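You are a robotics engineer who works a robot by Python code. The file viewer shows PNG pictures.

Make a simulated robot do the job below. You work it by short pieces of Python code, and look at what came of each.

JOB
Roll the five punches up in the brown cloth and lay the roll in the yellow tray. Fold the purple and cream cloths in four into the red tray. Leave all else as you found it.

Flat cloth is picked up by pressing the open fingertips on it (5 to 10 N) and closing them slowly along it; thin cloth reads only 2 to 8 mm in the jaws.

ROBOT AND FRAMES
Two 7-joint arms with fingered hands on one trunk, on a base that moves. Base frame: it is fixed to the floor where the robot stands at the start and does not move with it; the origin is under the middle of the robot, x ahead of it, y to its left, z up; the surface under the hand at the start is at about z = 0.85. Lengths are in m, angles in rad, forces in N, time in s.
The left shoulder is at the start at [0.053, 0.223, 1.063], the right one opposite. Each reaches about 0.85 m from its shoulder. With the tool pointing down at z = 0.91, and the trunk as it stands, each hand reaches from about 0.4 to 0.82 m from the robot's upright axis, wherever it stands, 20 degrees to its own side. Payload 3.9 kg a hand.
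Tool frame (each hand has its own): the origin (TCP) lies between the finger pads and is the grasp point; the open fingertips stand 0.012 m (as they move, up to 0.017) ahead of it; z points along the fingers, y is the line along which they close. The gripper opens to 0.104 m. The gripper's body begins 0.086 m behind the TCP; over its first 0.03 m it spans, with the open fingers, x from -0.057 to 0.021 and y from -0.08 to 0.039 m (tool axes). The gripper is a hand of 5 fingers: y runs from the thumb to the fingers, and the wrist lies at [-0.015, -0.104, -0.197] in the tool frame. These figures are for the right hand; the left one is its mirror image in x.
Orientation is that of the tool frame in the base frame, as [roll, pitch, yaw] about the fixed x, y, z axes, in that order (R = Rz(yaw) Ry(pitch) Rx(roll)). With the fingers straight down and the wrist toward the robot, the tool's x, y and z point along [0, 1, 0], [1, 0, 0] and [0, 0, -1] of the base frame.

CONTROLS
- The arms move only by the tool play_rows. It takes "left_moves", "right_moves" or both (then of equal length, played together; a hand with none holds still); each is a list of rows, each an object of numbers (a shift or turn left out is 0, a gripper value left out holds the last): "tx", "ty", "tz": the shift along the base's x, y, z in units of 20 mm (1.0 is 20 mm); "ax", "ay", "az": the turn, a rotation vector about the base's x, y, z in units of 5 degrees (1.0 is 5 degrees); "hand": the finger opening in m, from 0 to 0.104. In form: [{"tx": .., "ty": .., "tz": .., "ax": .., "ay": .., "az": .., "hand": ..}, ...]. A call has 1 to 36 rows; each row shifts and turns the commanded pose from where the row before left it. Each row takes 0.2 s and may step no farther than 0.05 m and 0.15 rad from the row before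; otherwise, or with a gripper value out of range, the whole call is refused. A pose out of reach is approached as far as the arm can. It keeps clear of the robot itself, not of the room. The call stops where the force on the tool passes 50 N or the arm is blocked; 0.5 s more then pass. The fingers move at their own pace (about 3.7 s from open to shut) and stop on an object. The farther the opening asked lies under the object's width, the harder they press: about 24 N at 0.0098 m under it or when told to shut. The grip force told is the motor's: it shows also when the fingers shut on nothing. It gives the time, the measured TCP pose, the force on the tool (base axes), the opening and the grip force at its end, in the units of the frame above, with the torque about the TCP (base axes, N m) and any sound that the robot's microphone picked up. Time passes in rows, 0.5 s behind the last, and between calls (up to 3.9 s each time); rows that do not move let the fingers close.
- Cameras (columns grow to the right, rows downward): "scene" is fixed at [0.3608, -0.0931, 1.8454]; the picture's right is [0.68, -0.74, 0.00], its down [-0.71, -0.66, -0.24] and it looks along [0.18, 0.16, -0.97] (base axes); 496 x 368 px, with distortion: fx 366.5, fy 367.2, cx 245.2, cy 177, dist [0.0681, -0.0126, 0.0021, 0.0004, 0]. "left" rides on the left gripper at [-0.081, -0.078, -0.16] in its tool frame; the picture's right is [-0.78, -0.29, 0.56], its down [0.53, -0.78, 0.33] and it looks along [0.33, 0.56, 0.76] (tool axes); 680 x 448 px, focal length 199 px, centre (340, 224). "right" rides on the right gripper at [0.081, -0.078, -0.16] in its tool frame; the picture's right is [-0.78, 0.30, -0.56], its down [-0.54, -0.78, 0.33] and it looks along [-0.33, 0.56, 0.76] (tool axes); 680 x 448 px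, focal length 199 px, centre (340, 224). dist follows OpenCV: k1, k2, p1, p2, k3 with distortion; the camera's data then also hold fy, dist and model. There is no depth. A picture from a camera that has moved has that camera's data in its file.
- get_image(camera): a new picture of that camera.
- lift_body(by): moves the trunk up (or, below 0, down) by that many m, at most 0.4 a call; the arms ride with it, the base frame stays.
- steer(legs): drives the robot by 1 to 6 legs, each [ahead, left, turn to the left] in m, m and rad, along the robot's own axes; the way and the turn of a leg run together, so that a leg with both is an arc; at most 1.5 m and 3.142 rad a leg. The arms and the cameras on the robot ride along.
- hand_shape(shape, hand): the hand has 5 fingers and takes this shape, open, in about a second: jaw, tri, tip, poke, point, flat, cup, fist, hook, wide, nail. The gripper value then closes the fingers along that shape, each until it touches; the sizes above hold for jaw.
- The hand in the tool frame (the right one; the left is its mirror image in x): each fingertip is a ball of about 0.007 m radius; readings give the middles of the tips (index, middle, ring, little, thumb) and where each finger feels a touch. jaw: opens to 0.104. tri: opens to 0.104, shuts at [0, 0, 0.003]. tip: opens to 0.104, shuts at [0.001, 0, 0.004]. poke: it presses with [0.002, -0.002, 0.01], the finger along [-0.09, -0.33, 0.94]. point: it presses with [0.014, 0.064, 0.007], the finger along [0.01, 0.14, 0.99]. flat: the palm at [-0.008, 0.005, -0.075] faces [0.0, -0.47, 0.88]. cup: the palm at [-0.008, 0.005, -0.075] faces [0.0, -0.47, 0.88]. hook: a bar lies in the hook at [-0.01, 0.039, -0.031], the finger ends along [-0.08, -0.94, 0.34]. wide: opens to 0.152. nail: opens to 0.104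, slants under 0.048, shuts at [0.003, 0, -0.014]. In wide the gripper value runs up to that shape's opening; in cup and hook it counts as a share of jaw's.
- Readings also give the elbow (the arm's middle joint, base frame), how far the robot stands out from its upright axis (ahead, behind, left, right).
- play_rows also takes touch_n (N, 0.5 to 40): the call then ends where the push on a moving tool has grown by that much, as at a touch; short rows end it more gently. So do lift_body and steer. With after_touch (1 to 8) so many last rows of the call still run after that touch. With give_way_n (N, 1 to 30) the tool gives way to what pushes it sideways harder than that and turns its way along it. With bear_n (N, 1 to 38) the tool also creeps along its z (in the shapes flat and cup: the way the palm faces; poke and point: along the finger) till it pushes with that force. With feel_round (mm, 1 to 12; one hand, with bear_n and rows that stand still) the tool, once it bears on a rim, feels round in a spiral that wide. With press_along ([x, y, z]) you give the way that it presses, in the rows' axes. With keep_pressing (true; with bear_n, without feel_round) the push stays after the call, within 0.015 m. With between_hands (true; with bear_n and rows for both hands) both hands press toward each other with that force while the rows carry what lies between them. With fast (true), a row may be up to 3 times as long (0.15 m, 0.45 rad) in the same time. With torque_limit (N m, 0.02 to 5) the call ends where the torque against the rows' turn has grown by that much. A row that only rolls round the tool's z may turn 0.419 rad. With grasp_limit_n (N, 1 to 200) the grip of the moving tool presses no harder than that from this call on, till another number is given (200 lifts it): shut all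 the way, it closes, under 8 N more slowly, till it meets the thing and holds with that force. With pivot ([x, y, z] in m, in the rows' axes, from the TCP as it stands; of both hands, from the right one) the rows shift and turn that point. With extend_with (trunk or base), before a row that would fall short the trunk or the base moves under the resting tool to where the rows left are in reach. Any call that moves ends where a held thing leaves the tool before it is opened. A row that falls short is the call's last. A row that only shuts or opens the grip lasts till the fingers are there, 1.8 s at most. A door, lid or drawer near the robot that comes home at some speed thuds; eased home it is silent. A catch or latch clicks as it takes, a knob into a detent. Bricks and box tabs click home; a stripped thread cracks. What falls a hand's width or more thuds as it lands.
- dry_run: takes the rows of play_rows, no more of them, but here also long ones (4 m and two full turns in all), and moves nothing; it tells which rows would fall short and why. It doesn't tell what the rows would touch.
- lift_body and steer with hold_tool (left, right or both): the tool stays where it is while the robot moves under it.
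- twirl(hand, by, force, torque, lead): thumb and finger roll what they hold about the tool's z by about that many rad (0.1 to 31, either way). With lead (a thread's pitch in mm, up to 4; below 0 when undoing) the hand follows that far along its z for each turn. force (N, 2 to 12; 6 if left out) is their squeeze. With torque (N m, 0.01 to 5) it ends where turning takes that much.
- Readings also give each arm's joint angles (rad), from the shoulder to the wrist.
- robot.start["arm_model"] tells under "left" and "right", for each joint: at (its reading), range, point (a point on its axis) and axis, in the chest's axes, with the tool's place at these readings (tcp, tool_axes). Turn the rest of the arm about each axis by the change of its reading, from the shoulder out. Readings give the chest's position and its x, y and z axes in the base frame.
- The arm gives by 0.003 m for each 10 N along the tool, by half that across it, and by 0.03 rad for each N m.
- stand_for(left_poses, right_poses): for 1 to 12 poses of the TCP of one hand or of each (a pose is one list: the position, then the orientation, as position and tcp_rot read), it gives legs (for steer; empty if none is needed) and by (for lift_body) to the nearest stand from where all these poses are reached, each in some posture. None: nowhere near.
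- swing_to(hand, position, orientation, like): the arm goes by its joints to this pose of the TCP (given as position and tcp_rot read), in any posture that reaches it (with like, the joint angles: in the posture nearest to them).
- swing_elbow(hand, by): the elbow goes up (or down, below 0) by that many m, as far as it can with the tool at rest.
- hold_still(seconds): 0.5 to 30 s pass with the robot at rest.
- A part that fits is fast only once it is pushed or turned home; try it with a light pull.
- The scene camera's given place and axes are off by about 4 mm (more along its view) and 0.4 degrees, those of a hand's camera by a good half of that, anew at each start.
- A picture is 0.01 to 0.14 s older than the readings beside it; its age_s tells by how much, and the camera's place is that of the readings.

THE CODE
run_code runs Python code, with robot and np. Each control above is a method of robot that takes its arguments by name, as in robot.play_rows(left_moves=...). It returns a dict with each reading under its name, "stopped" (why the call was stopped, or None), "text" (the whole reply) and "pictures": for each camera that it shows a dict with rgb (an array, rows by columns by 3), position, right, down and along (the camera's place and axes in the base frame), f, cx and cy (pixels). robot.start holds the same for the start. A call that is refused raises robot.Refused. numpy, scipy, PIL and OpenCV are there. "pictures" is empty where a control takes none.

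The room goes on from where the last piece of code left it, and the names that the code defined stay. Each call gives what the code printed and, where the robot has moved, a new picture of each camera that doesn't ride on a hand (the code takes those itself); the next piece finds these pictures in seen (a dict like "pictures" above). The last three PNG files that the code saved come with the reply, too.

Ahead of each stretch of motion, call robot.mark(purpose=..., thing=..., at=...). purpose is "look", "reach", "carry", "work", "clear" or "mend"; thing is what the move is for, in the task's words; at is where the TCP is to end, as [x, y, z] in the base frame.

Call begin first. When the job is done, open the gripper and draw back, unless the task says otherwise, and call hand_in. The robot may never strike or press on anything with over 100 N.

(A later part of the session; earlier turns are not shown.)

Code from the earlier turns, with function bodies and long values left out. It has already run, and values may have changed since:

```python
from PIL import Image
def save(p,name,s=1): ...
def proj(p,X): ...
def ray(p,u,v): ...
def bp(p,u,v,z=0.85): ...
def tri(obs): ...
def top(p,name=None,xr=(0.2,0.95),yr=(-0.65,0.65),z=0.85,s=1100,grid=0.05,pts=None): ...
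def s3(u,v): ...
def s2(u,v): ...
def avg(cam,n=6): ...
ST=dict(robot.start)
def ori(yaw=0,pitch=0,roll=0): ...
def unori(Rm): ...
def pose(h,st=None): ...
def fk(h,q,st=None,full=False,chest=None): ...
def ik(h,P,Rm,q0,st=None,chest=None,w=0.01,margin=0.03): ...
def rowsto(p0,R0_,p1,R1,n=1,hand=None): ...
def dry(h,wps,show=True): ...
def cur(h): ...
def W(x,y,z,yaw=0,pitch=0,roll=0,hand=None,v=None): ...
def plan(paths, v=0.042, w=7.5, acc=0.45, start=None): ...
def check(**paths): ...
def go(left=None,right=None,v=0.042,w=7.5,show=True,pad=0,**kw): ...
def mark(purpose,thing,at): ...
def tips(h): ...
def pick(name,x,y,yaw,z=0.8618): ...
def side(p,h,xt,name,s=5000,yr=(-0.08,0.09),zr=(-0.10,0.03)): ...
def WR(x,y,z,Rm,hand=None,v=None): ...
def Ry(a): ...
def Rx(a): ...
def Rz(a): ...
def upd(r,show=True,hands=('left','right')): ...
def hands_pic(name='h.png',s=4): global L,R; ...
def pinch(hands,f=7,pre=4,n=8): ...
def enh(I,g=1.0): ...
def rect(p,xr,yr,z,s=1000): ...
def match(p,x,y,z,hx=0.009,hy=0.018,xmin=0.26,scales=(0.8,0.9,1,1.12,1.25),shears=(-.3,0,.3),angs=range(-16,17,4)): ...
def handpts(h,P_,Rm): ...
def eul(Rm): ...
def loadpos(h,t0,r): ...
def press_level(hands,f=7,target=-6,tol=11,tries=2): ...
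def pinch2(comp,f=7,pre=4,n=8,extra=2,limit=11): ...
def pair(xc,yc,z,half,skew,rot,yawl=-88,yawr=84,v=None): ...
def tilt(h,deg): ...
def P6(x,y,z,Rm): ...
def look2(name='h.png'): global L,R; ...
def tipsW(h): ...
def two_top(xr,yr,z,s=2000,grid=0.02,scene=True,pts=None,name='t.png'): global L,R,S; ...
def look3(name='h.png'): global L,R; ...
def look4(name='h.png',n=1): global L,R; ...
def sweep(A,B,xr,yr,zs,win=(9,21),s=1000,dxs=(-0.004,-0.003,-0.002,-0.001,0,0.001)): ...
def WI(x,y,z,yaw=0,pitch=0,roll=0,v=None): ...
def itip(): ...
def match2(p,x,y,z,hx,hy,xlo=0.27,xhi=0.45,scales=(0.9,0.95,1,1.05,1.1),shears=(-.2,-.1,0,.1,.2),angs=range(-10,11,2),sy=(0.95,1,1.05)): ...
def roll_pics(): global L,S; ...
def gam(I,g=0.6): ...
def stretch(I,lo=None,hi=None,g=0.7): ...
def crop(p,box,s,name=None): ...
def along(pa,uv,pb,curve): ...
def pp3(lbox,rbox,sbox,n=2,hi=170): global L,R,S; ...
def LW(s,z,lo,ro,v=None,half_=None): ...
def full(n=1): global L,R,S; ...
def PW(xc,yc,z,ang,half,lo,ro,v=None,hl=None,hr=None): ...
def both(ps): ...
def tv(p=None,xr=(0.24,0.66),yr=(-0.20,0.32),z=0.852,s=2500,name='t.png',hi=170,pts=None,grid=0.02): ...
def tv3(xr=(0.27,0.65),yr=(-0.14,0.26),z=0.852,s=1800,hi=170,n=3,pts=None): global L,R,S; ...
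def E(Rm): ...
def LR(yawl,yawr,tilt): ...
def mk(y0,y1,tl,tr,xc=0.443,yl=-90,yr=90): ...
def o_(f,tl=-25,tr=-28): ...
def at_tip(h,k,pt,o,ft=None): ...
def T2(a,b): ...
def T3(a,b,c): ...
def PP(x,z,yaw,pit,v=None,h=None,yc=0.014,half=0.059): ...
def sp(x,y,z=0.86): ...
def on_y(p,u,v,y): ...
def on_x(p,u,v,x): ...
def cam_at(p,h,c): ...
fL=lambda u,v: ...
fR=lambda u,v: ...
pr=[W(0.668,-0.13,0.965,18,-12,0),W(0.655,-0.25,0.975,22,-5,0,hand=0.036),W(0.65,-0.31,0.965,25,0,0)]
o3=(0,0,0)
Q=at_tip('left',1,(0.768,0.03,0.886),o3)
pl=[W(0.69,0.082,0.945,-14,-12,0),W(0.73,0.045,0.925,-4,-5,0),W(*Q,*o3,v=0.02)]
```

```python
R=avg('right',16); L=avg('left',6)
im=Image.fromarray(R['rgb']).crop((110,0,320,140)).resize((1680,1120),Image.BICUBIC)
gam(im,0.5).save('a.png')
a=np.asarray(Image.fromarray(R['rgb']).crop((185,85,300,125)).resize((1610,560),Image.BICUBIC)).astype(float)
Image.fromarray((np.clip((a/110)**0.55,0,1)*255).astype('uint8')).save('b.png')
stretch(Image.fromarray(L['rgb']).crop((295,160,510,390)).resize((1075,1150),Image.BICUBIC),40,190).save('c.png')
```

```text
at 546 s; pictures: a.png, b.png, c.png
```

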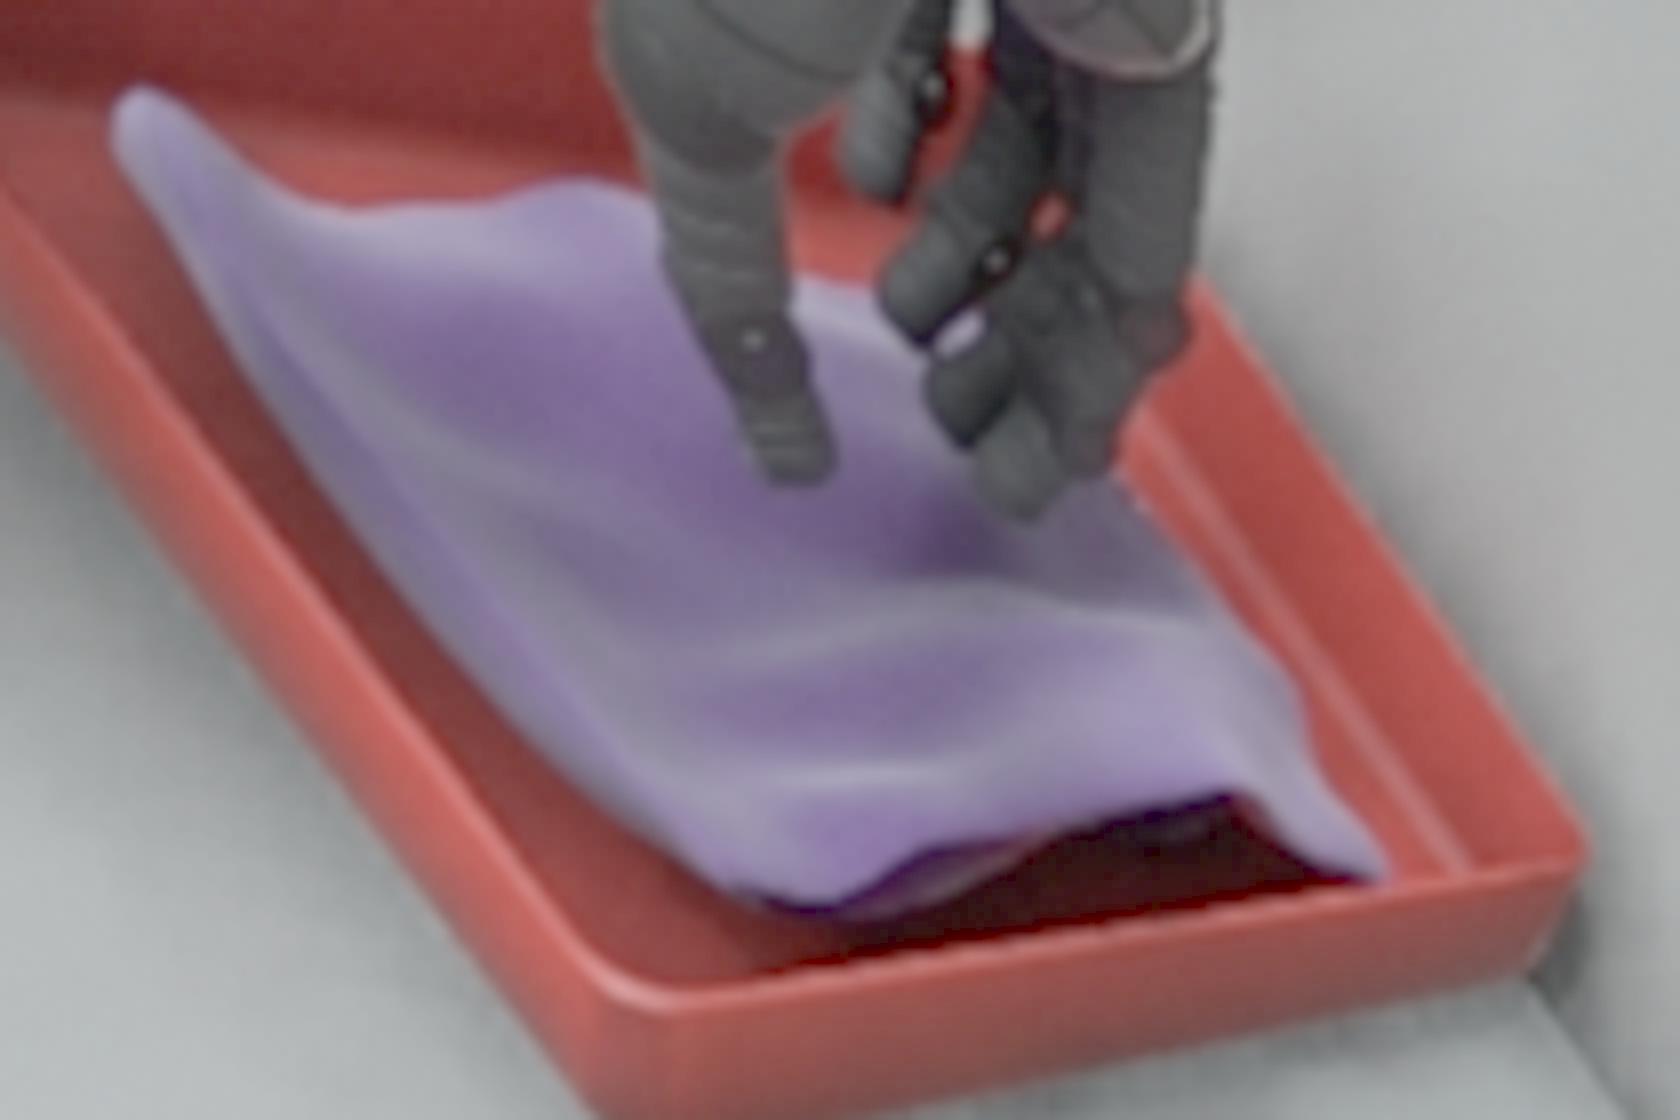

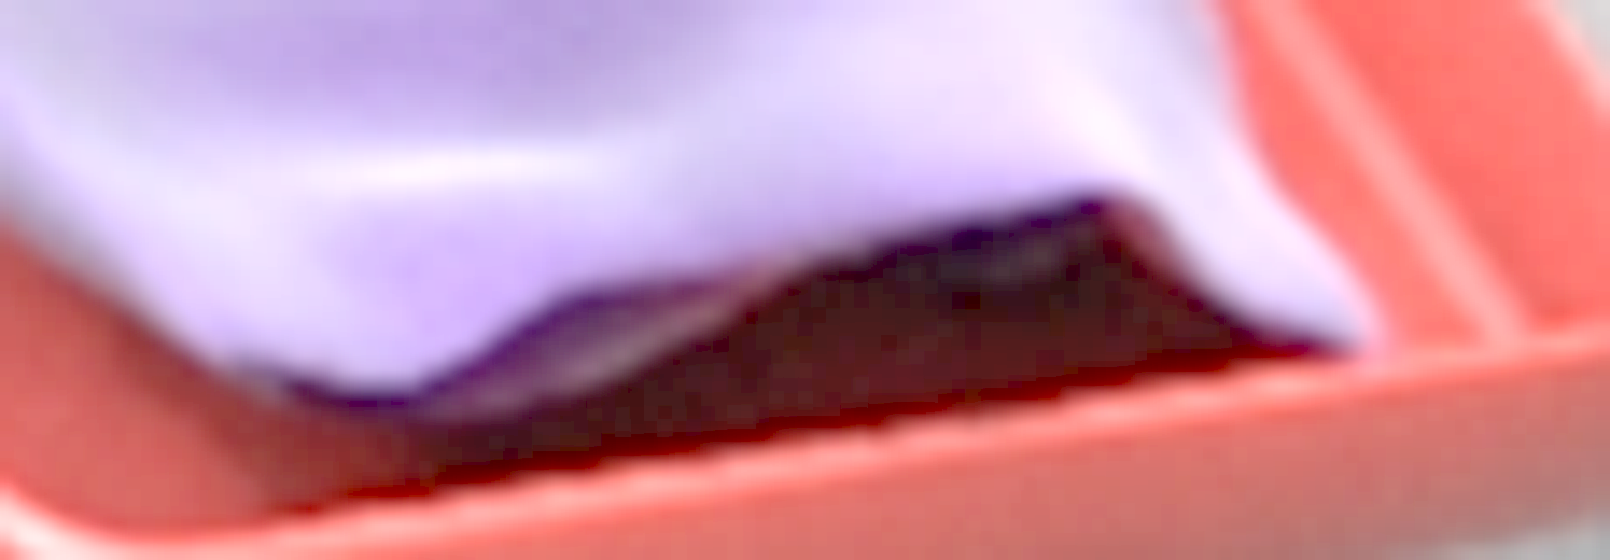

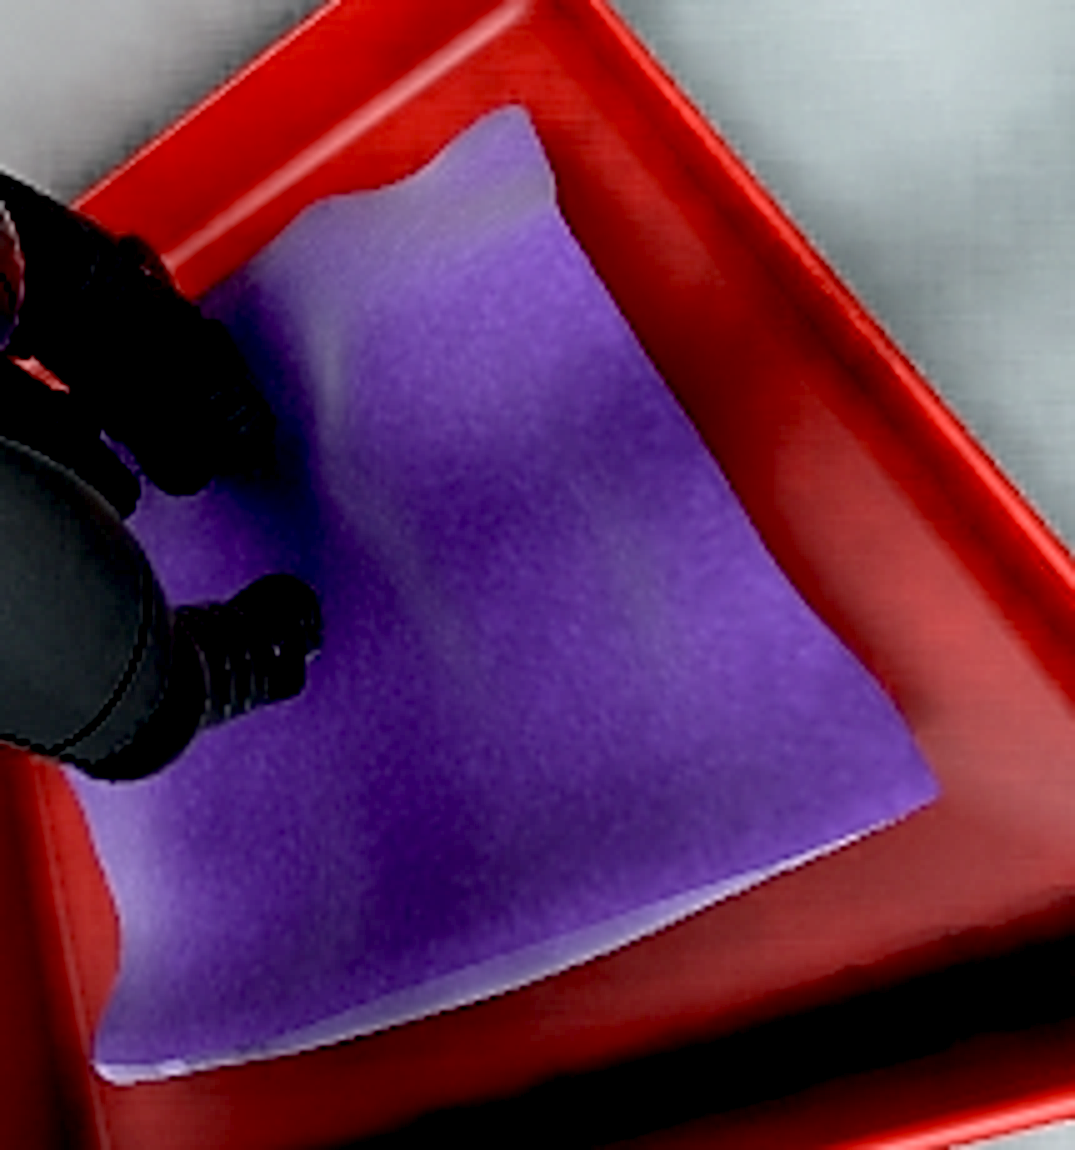

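```python
S=avg('scene',12)
gam(Image.fromarray(S['rgb']).crop((40,0,240,100)).resize((1400,700),Image.BICUBIC),0.55).save('a.png')
for u,v in [(140,0),(215,50),(288,100)]: print(bp(S,u/2,v/2,0.0))
# spine by stereo
print('spine left',tri([(L,295+100/5,160+1070/5),(R,110+140/8,0+95/8)]))
print('spine right',tri([(L,295+940/5,160+795/5),(R,110+800/8,0+900/8)]))
print('crest right',tri([(L,295+557/5,160+210/5),(R,110+1235/8,0+790/8)]))
print('far right',tri([(L,295+520/5,160+105/5),(R,110+1388/8,0+878/8)]))
print('hump left',tri([(L,295+65/5,160+770/5),(R,110+580/8,0+180/8)]))
for u,v in [(870,915),(960,880),(1040,835),(1170,830)]: print(bp(R,110+u/8,v/8,0.857).round(3),bp(R,110+u/8,v/8,0.865).round(3))
```

```text
[0.79229323 1.66941852 0.        ]
[8.27454701e-01 1.39815245e+00 2.22044605e-16]
[ 8.57961629e-01  1.13547128e+00 -2.22044605e-16]
spine left (array([0.67590419, 0.08834569, 0.87468521]), [array([ 2.3, -3.5]), array([-3.4, -3.3])])
spine right (array([ 0.67674442, -0.06545222,  0.87952917]), [array([  0.6, -13.9]), array([-7.9, -2.9])])
crest right (array([ 0.77381783, -0.06122951,  0.88301645]), [array([-0.2, -0.8]), array([-0.5,  0.1])])
far right (array([ 0.81756491, -0.06673037,  0.85941759]), [array([-0.5, -1.6]), array([-1. ,  0.3])])
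hump left (array([0.72716582, 0.07225354, 0.88484359]), [array([ 2.9, -5.6]), array([-5. , -4.2])])
[ 0.706 -0.057  0.857] [ 0.701 -0.063  0.865]
[ 0.726 -0.052  0.857] [ 0.721 -0.059  0.865]
[ 0.748 -0.045  0.857] [ 0.742 -0.051  0.865]
[ 0.777 -0.047  0.857] [ 0.77  -0.053  0.865]
at 546 s; pictures: a.png
```

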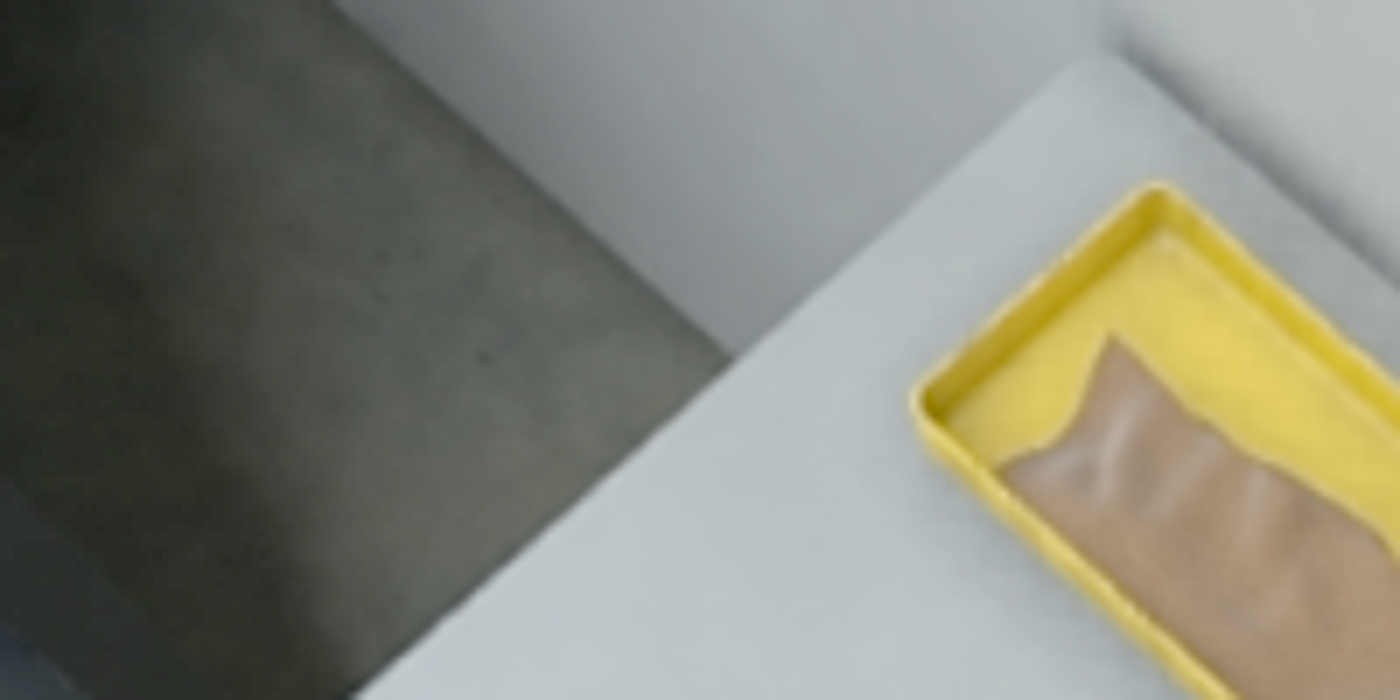

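```python
for u,v in [(333,2),(530,180),(733,358)]: print(bp(S,40+u/7-0.43,v/7-0.43,0.0).round(3))
for u,v in [(1110,50),(1395,290)]: print('table edge',bp(S,40+u/7-0.43,v/7-0.43,0.8493).round(3))
crop(L,(480,40,680,330),5,'a.png')
tv(R,(0.50,0.82),(-0.40,-0.08),z=0.853,s=3500,hi=220,name='t.png')
tv(S,(0.50,0.82),(-0.40,-0.08),z=0.853,s=3500,hi=230,name='b.png')
```

```text
[0.86  1.601 0.   ]
[0.856 1.365 0.   ]
[0.856 1.131 0.   ]
table edge [0.849 0.555 0.849]
table edge [0.847 0.38  0.849]
at 546 s; pictures: a.png, t.png, b.png
```

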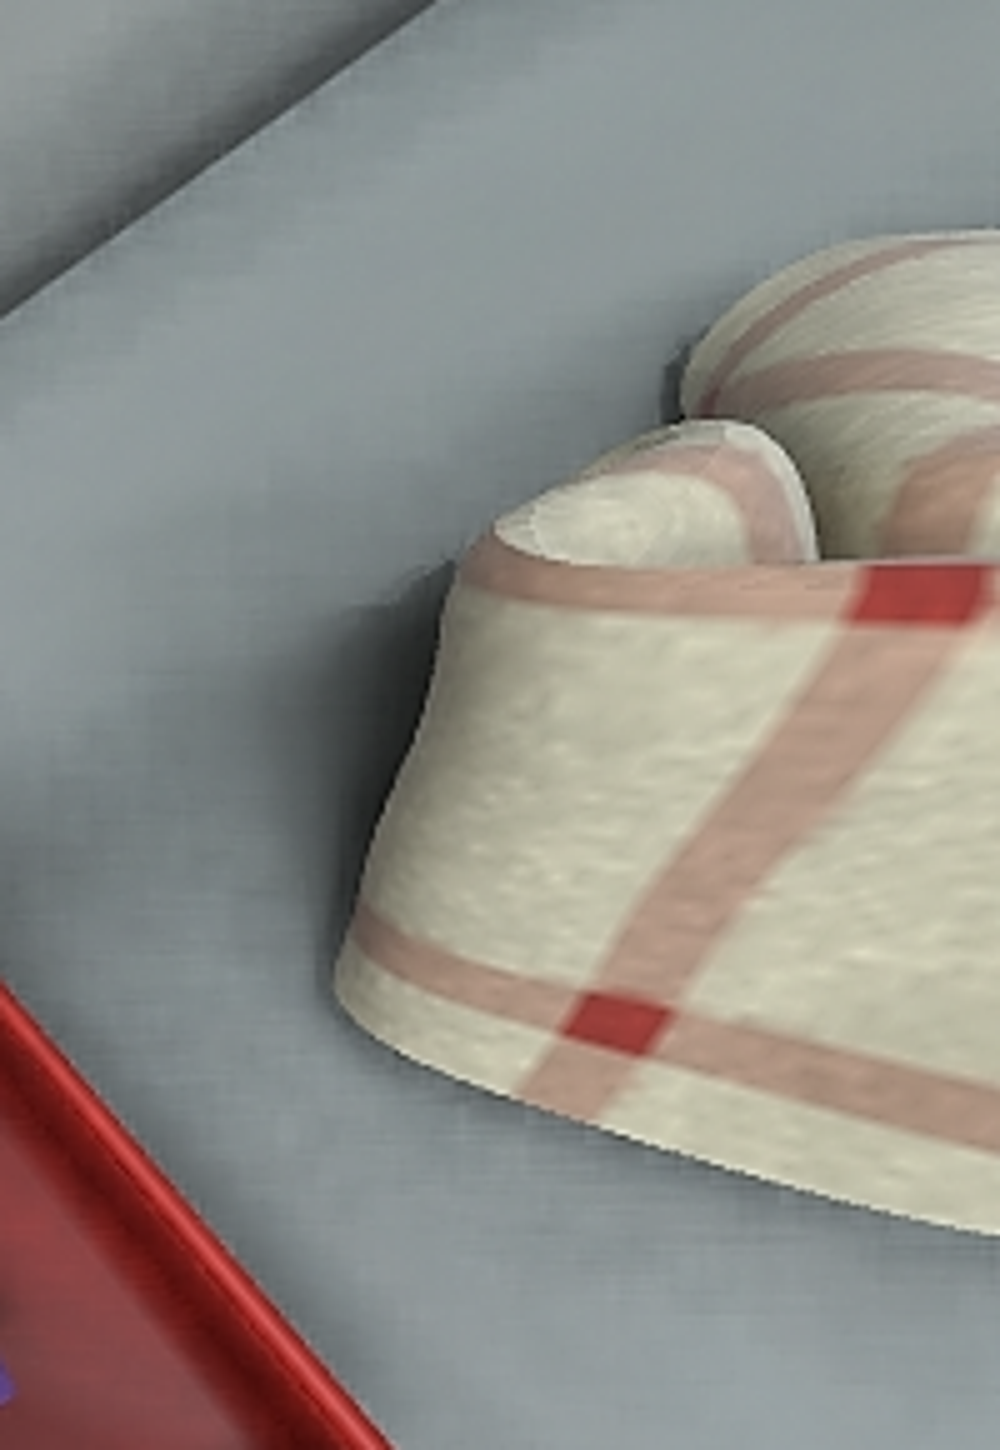

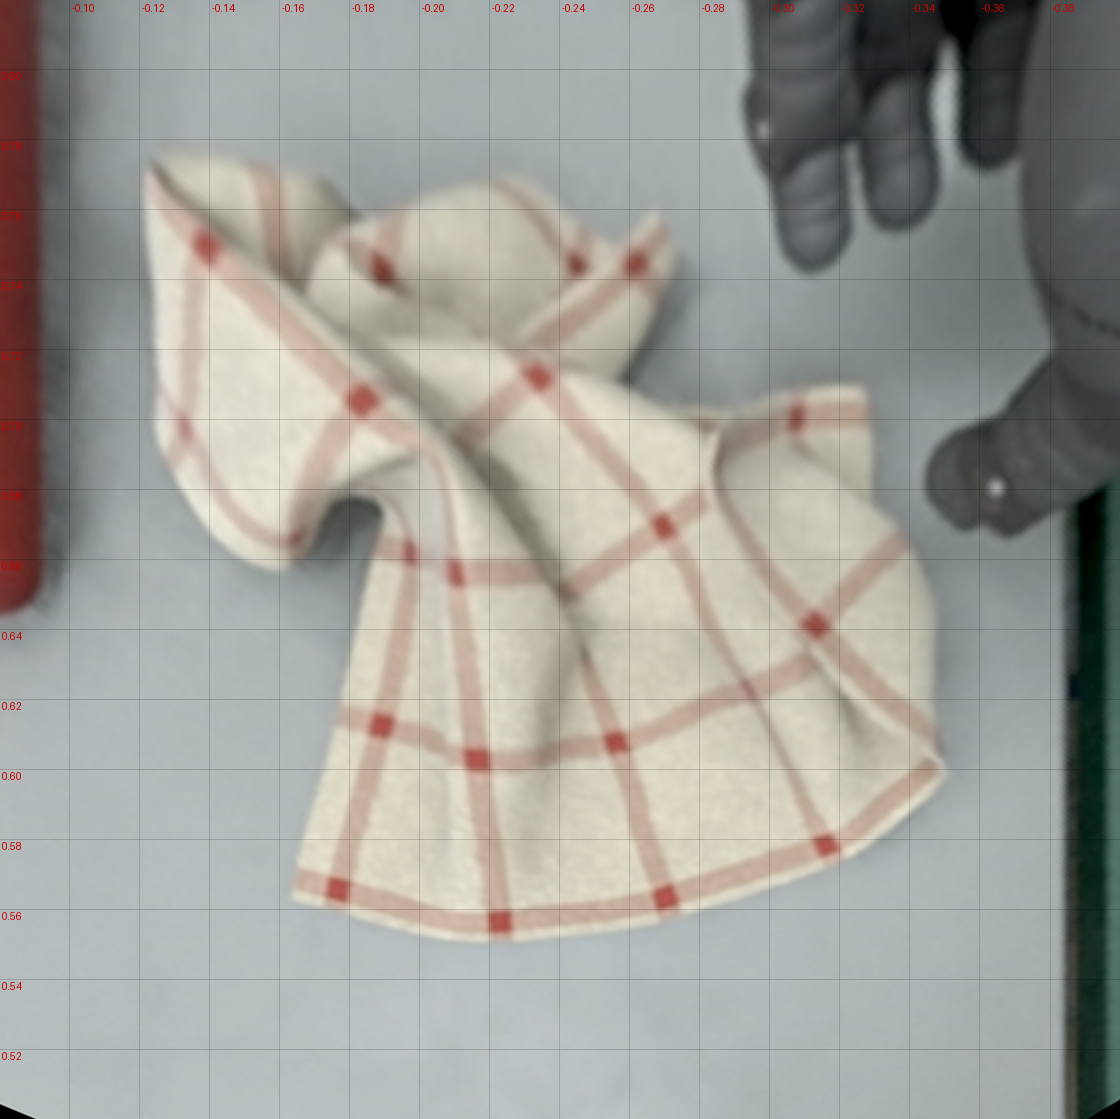

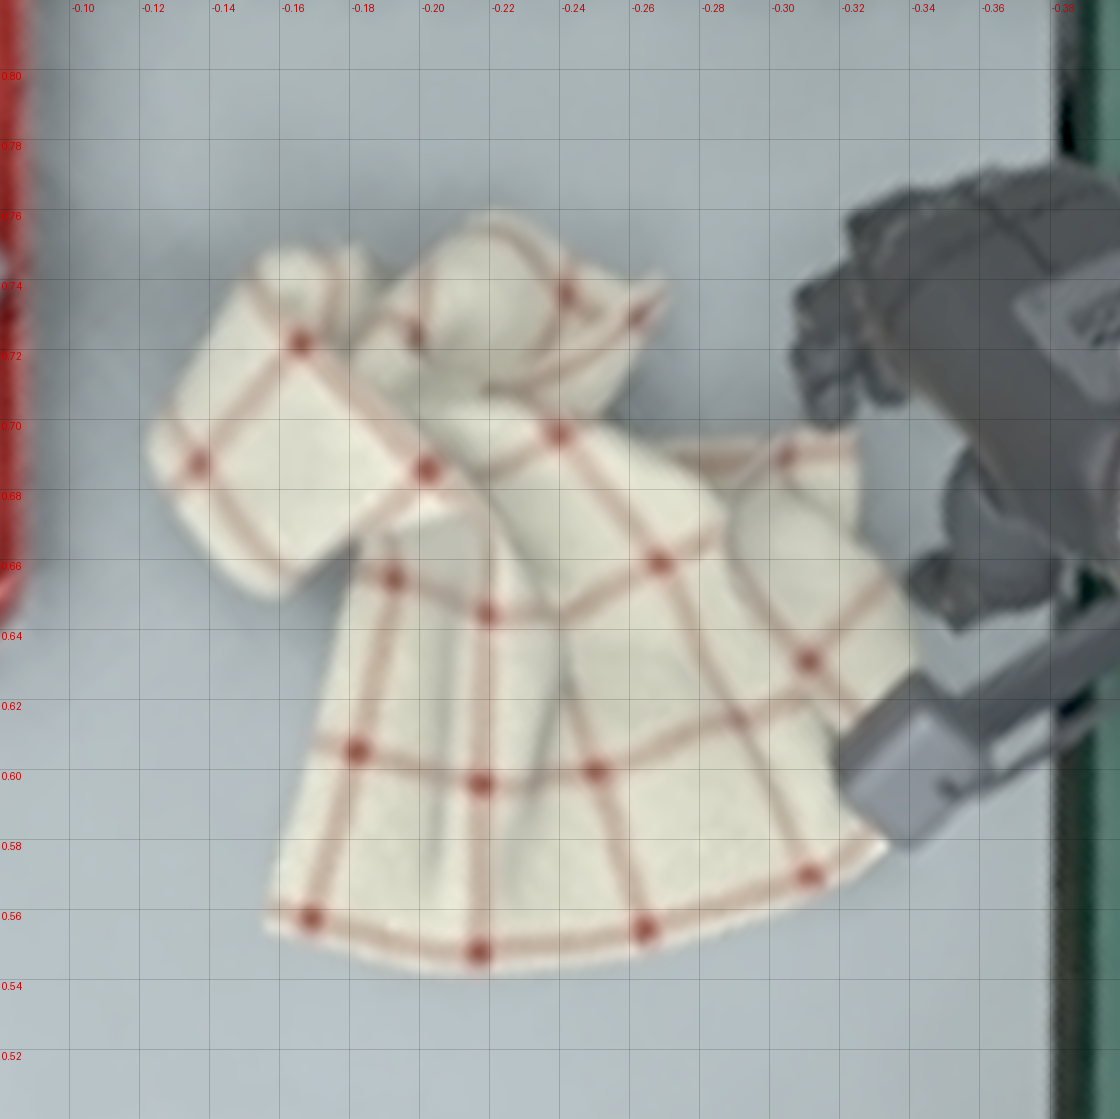

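```python
P0,R0=pose('left')
for nm,(u,v),y in [('idx tip',(1015,490),0.011),('tip bottom',(1020,522),0.011),('DIP back',(1112,470),0.011),('PIP back',(1188,335),0.009),('prox back',(1205,200),0.007),('MCP back',(1218,30),0.005),
                   ('thumb tip',(800,462),0.017),('th back1',(735,410),0.016),('th back2',(665,265),0.015),('th back3',(632,160),0.012),('th back4',(600,40),0.012)]:
    X=on_y(R,110+u/8,v/8,y); print(nm,(R0.T@(X-P0)).round(4))
```

```text
idx tip [-0.006   0.0255  0.0107]
tip bottom [-0.006   0.0277  0.0174]
DIP back [-0.0061  0.0459  0.0055]
PIP back [-0.008   0.0543 -0.0237]
prox back [-0.0098  0.0494 -0.0484]
MCP back [-0.0117  0.0428 -0.0746]
thumb tip [ 0.0002 -0.0126  0.0126]
th back1 [-0.0007 -0.0249  0.0031]
th back2 [-0.0015 -0.0367 -0.0199]
th back3 [-0.0044 -0.0429 -0.0362]
th back4 [-0.0043 -0.0467 -0.0506]
at 546 s; pictures: none, as the robot has not moved
```

```python
pl=[W(0.735,0.022,0.892,-4,-1,0),W(0.722,0.027,0.884,-10,-2,0),W(0.722,0.027,0.8725,-10,-2,0,v=0.008)]
pr=[W(0.665,-0.22,0.965,27,-3,0,hand=0.026),W(0.68,-0.15,0.95,29,-5,0),W(0.685,-0.125,0.945,30,-6,0)]
if check(left=pl,right=pr):
    mark('mend','purple cloth',[0.744,0.027,0.87])
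    r=go(pl,pr)
    if not r['stopped']:
        r=robot.play_rows(left_moves=[{}]*3+[dict(tx=0.022/0.02/4)]*4,bear_n=2,press_along=[0,0,-1]); upd(r,hands=['left'])
        L,R,S=avg('left',3),avg('right',6),avg('scene',6)
        gam(Image.fromarray(R['rgb']).resize((1360,896),Image.BICUBIC)).save('r.png')
        ims=[tv(p,(0.62,0.88),(-0.11,0.14),z=0.87,s=2600,name=None,hi=190) for p in (L,R,S)]
        w,h_=ims[0].size; I=Image.new('RGB',(3*w,h_))
        for i,im in enumerate(ims): I.paste(im,(i*w,0))
        I.save('t.png')
```

```text
9 rows: every row is in reach
 t=549.1 left [0.7213 0.028  0.8714] [-9.9 -2.1 -0.3] F [-0.1, 0.0, 0.3] gap 0.0252 grip 0.1 []
 t=549.1 right [ 0.6855 -0.1252  0.9444] [29.8 -5.9 -0.3] F [0.3, 0.4, -0.3] gap 0.0279 grip 0.1 []
 t=551.0 left [0.743  0.0282 0.869 ] [-9.8 -1.9 -0.3] F [-2.0, 0.1, 2.8] gap 0.0233 grip 0.0 []
at 551 s; pictures: scene, r.png, t.png
```

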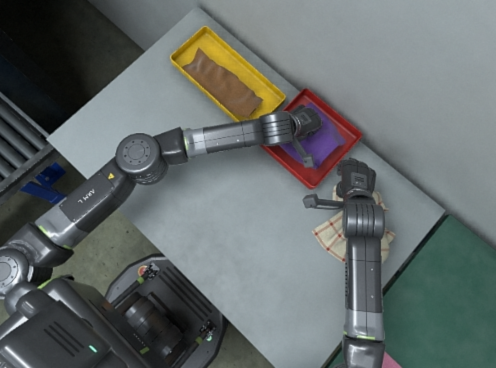

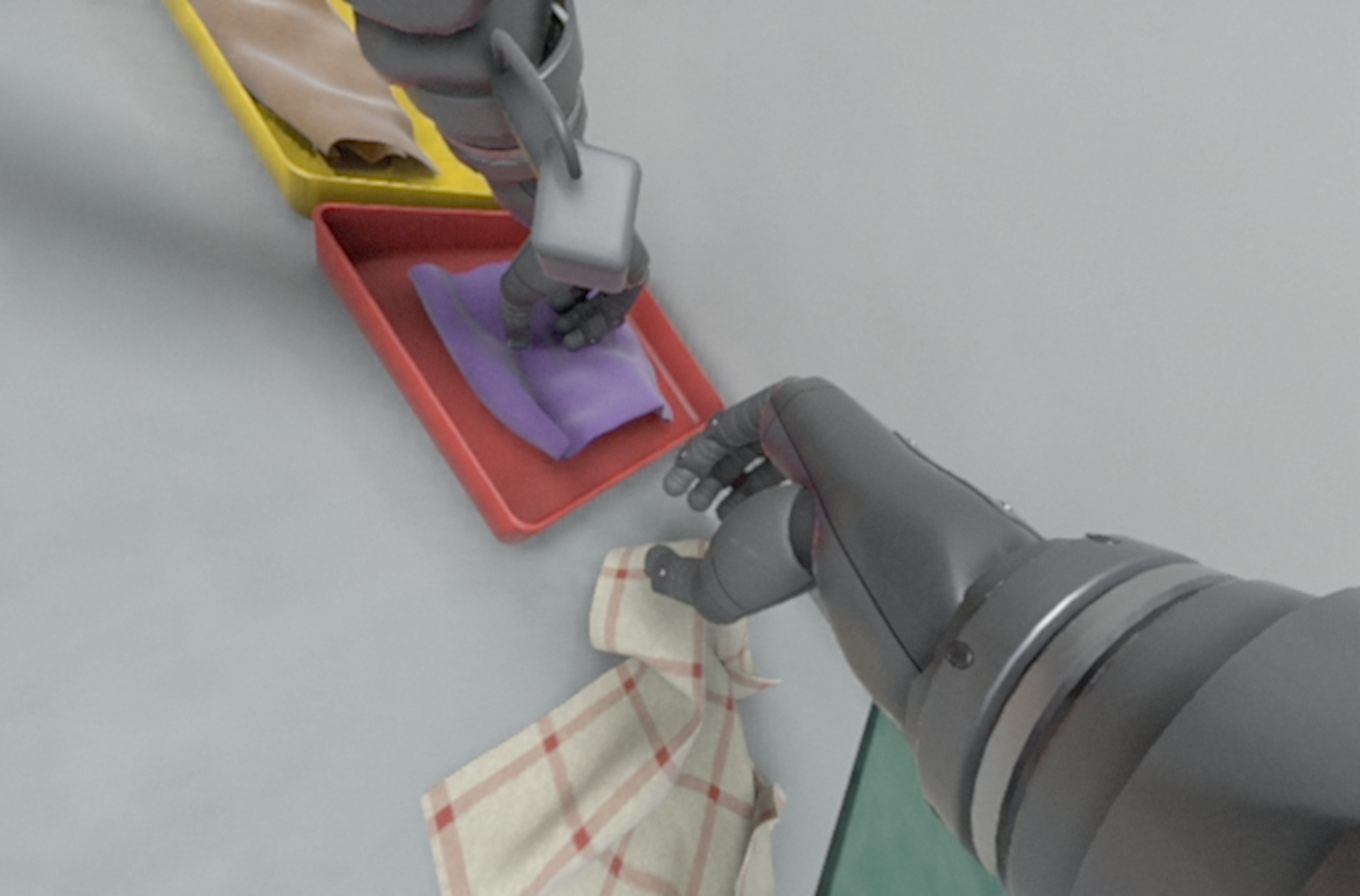

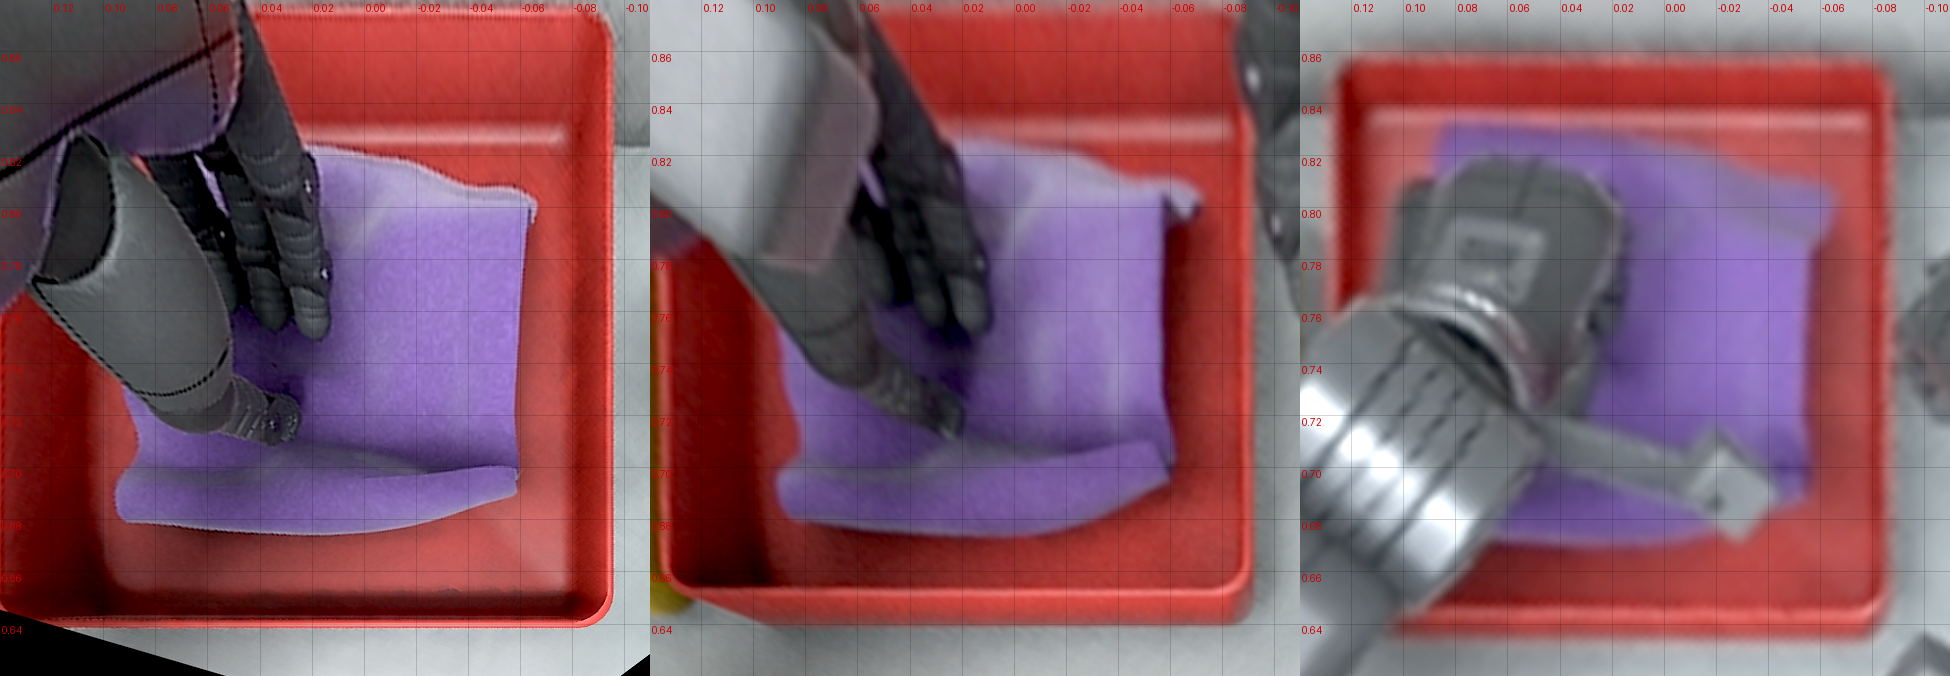

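```python
pl=[W(0.738,0.032,0.895,-9,-2,0,hand=0.029,v=0.015),W(0.705,0.052,0.903,-3,-3,0),W(0.693,0.058,0.897,0,-3,0,v=0.015)]
if check(left=pl):
    mark('mend','purple cloth',[0.692,0.058,0.8745])
    r=go(pl,None)
def tray3(z=0.87,n=3):
    global L,R,S
    L,R,S=avg('left',n),avg('right',2*n),avg('scene',2*n)
    pts=[q for h in ('left','right') for q in tipsW(h)]
    ims=[tv(p,(0.62,0.88),(-0.11,0.14),z=z,s=2600,name=None,hi=190,pts=pts) for p in (L,R,S)]
    w,h_=ims[0].size; I=Image.new('RGB',(3*w,h_))
    for i,im in enumerate(ims): I.paste(im,(i*w,0))
    I.save('t.png')
tray3()
gam(Image.fromarray(R['rgb']).crop((140,80,380,290)).resize((1200,1050),Image.BICUBIC)).save('r.png')
```

```text
6 rows: every row is in reach
 t=552.8 left [0.6932 0.059  0.8962] [-0.4 -3.2  0. ] F [-0.1, -0.1, -0.1] gap 0.03 grip 0.0 []
at 553 s; pictures: scene, t.png, r.png
```

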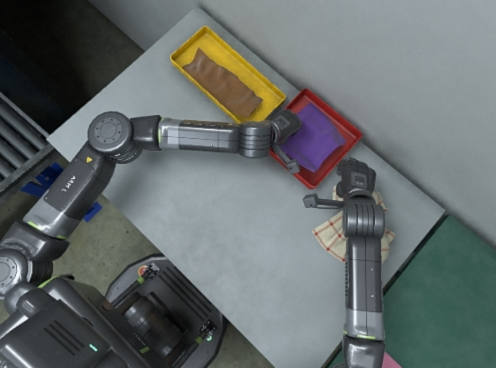

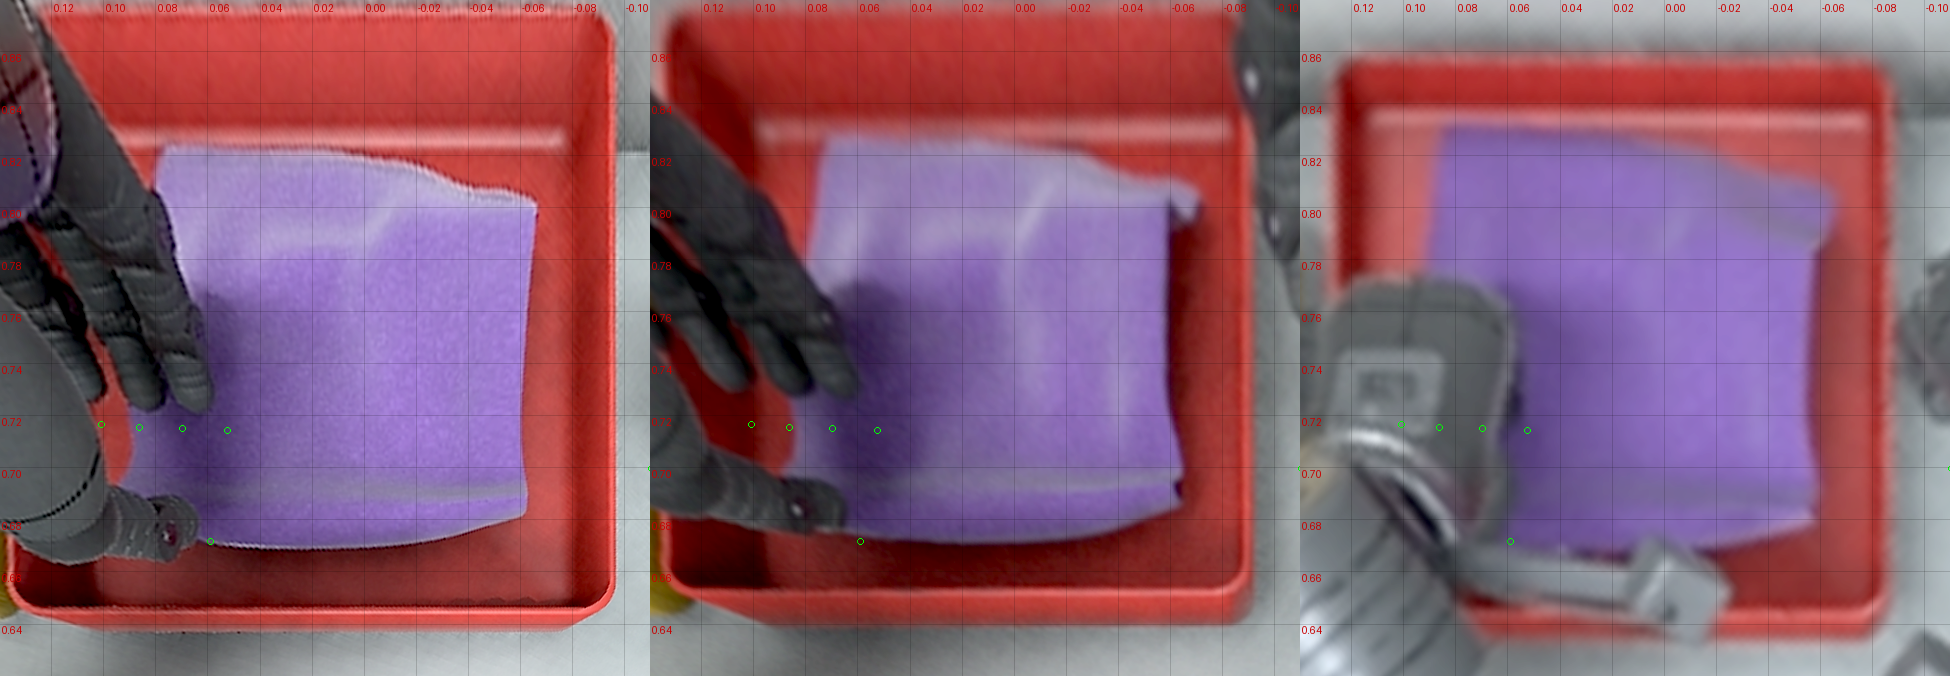

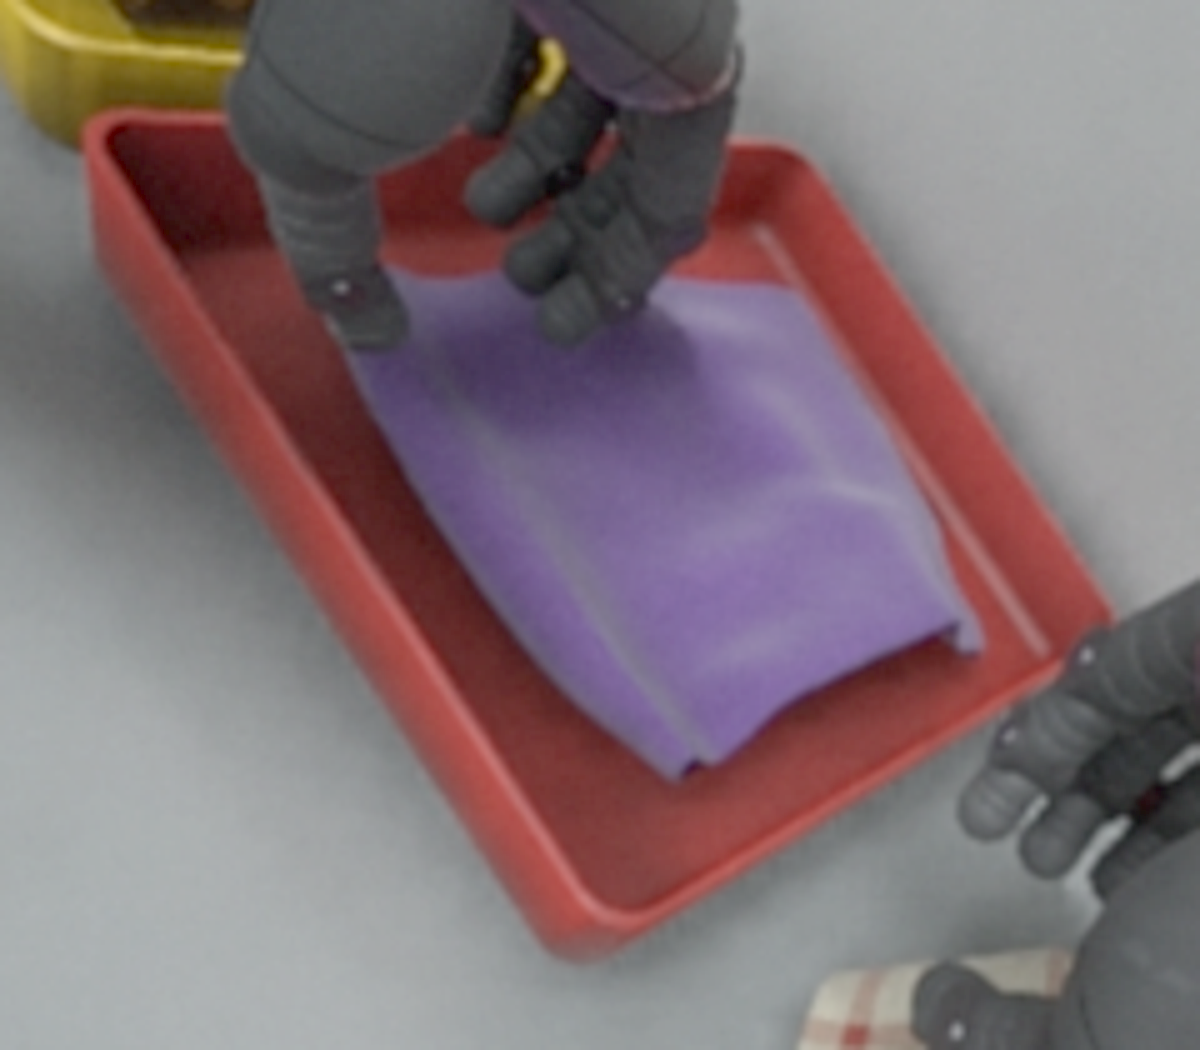

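```python
r=go([W(0.6872,0.0585,0.892,0,-1,0,v=0.01),W(0.6872,0.0585,0.8745,0,-1,0,v=0.008)],None,touch_n=3)
print(r['stopped'])
tray3()
gam(Image.fromarray(R['rgb']).crop((140,80,380,290)).resize((1200,1050),Image.BICUBIC)).save('r.png')
```

```text
t=554.3 left [0.6868 0.0584 0.8742] [ 0.1 -0.8  0.2] F [-0.1, 0.0, -0.1] gap 0.03 grip 0.0 []
None
at 554 s; pictures: scene, t.png, r.png
```

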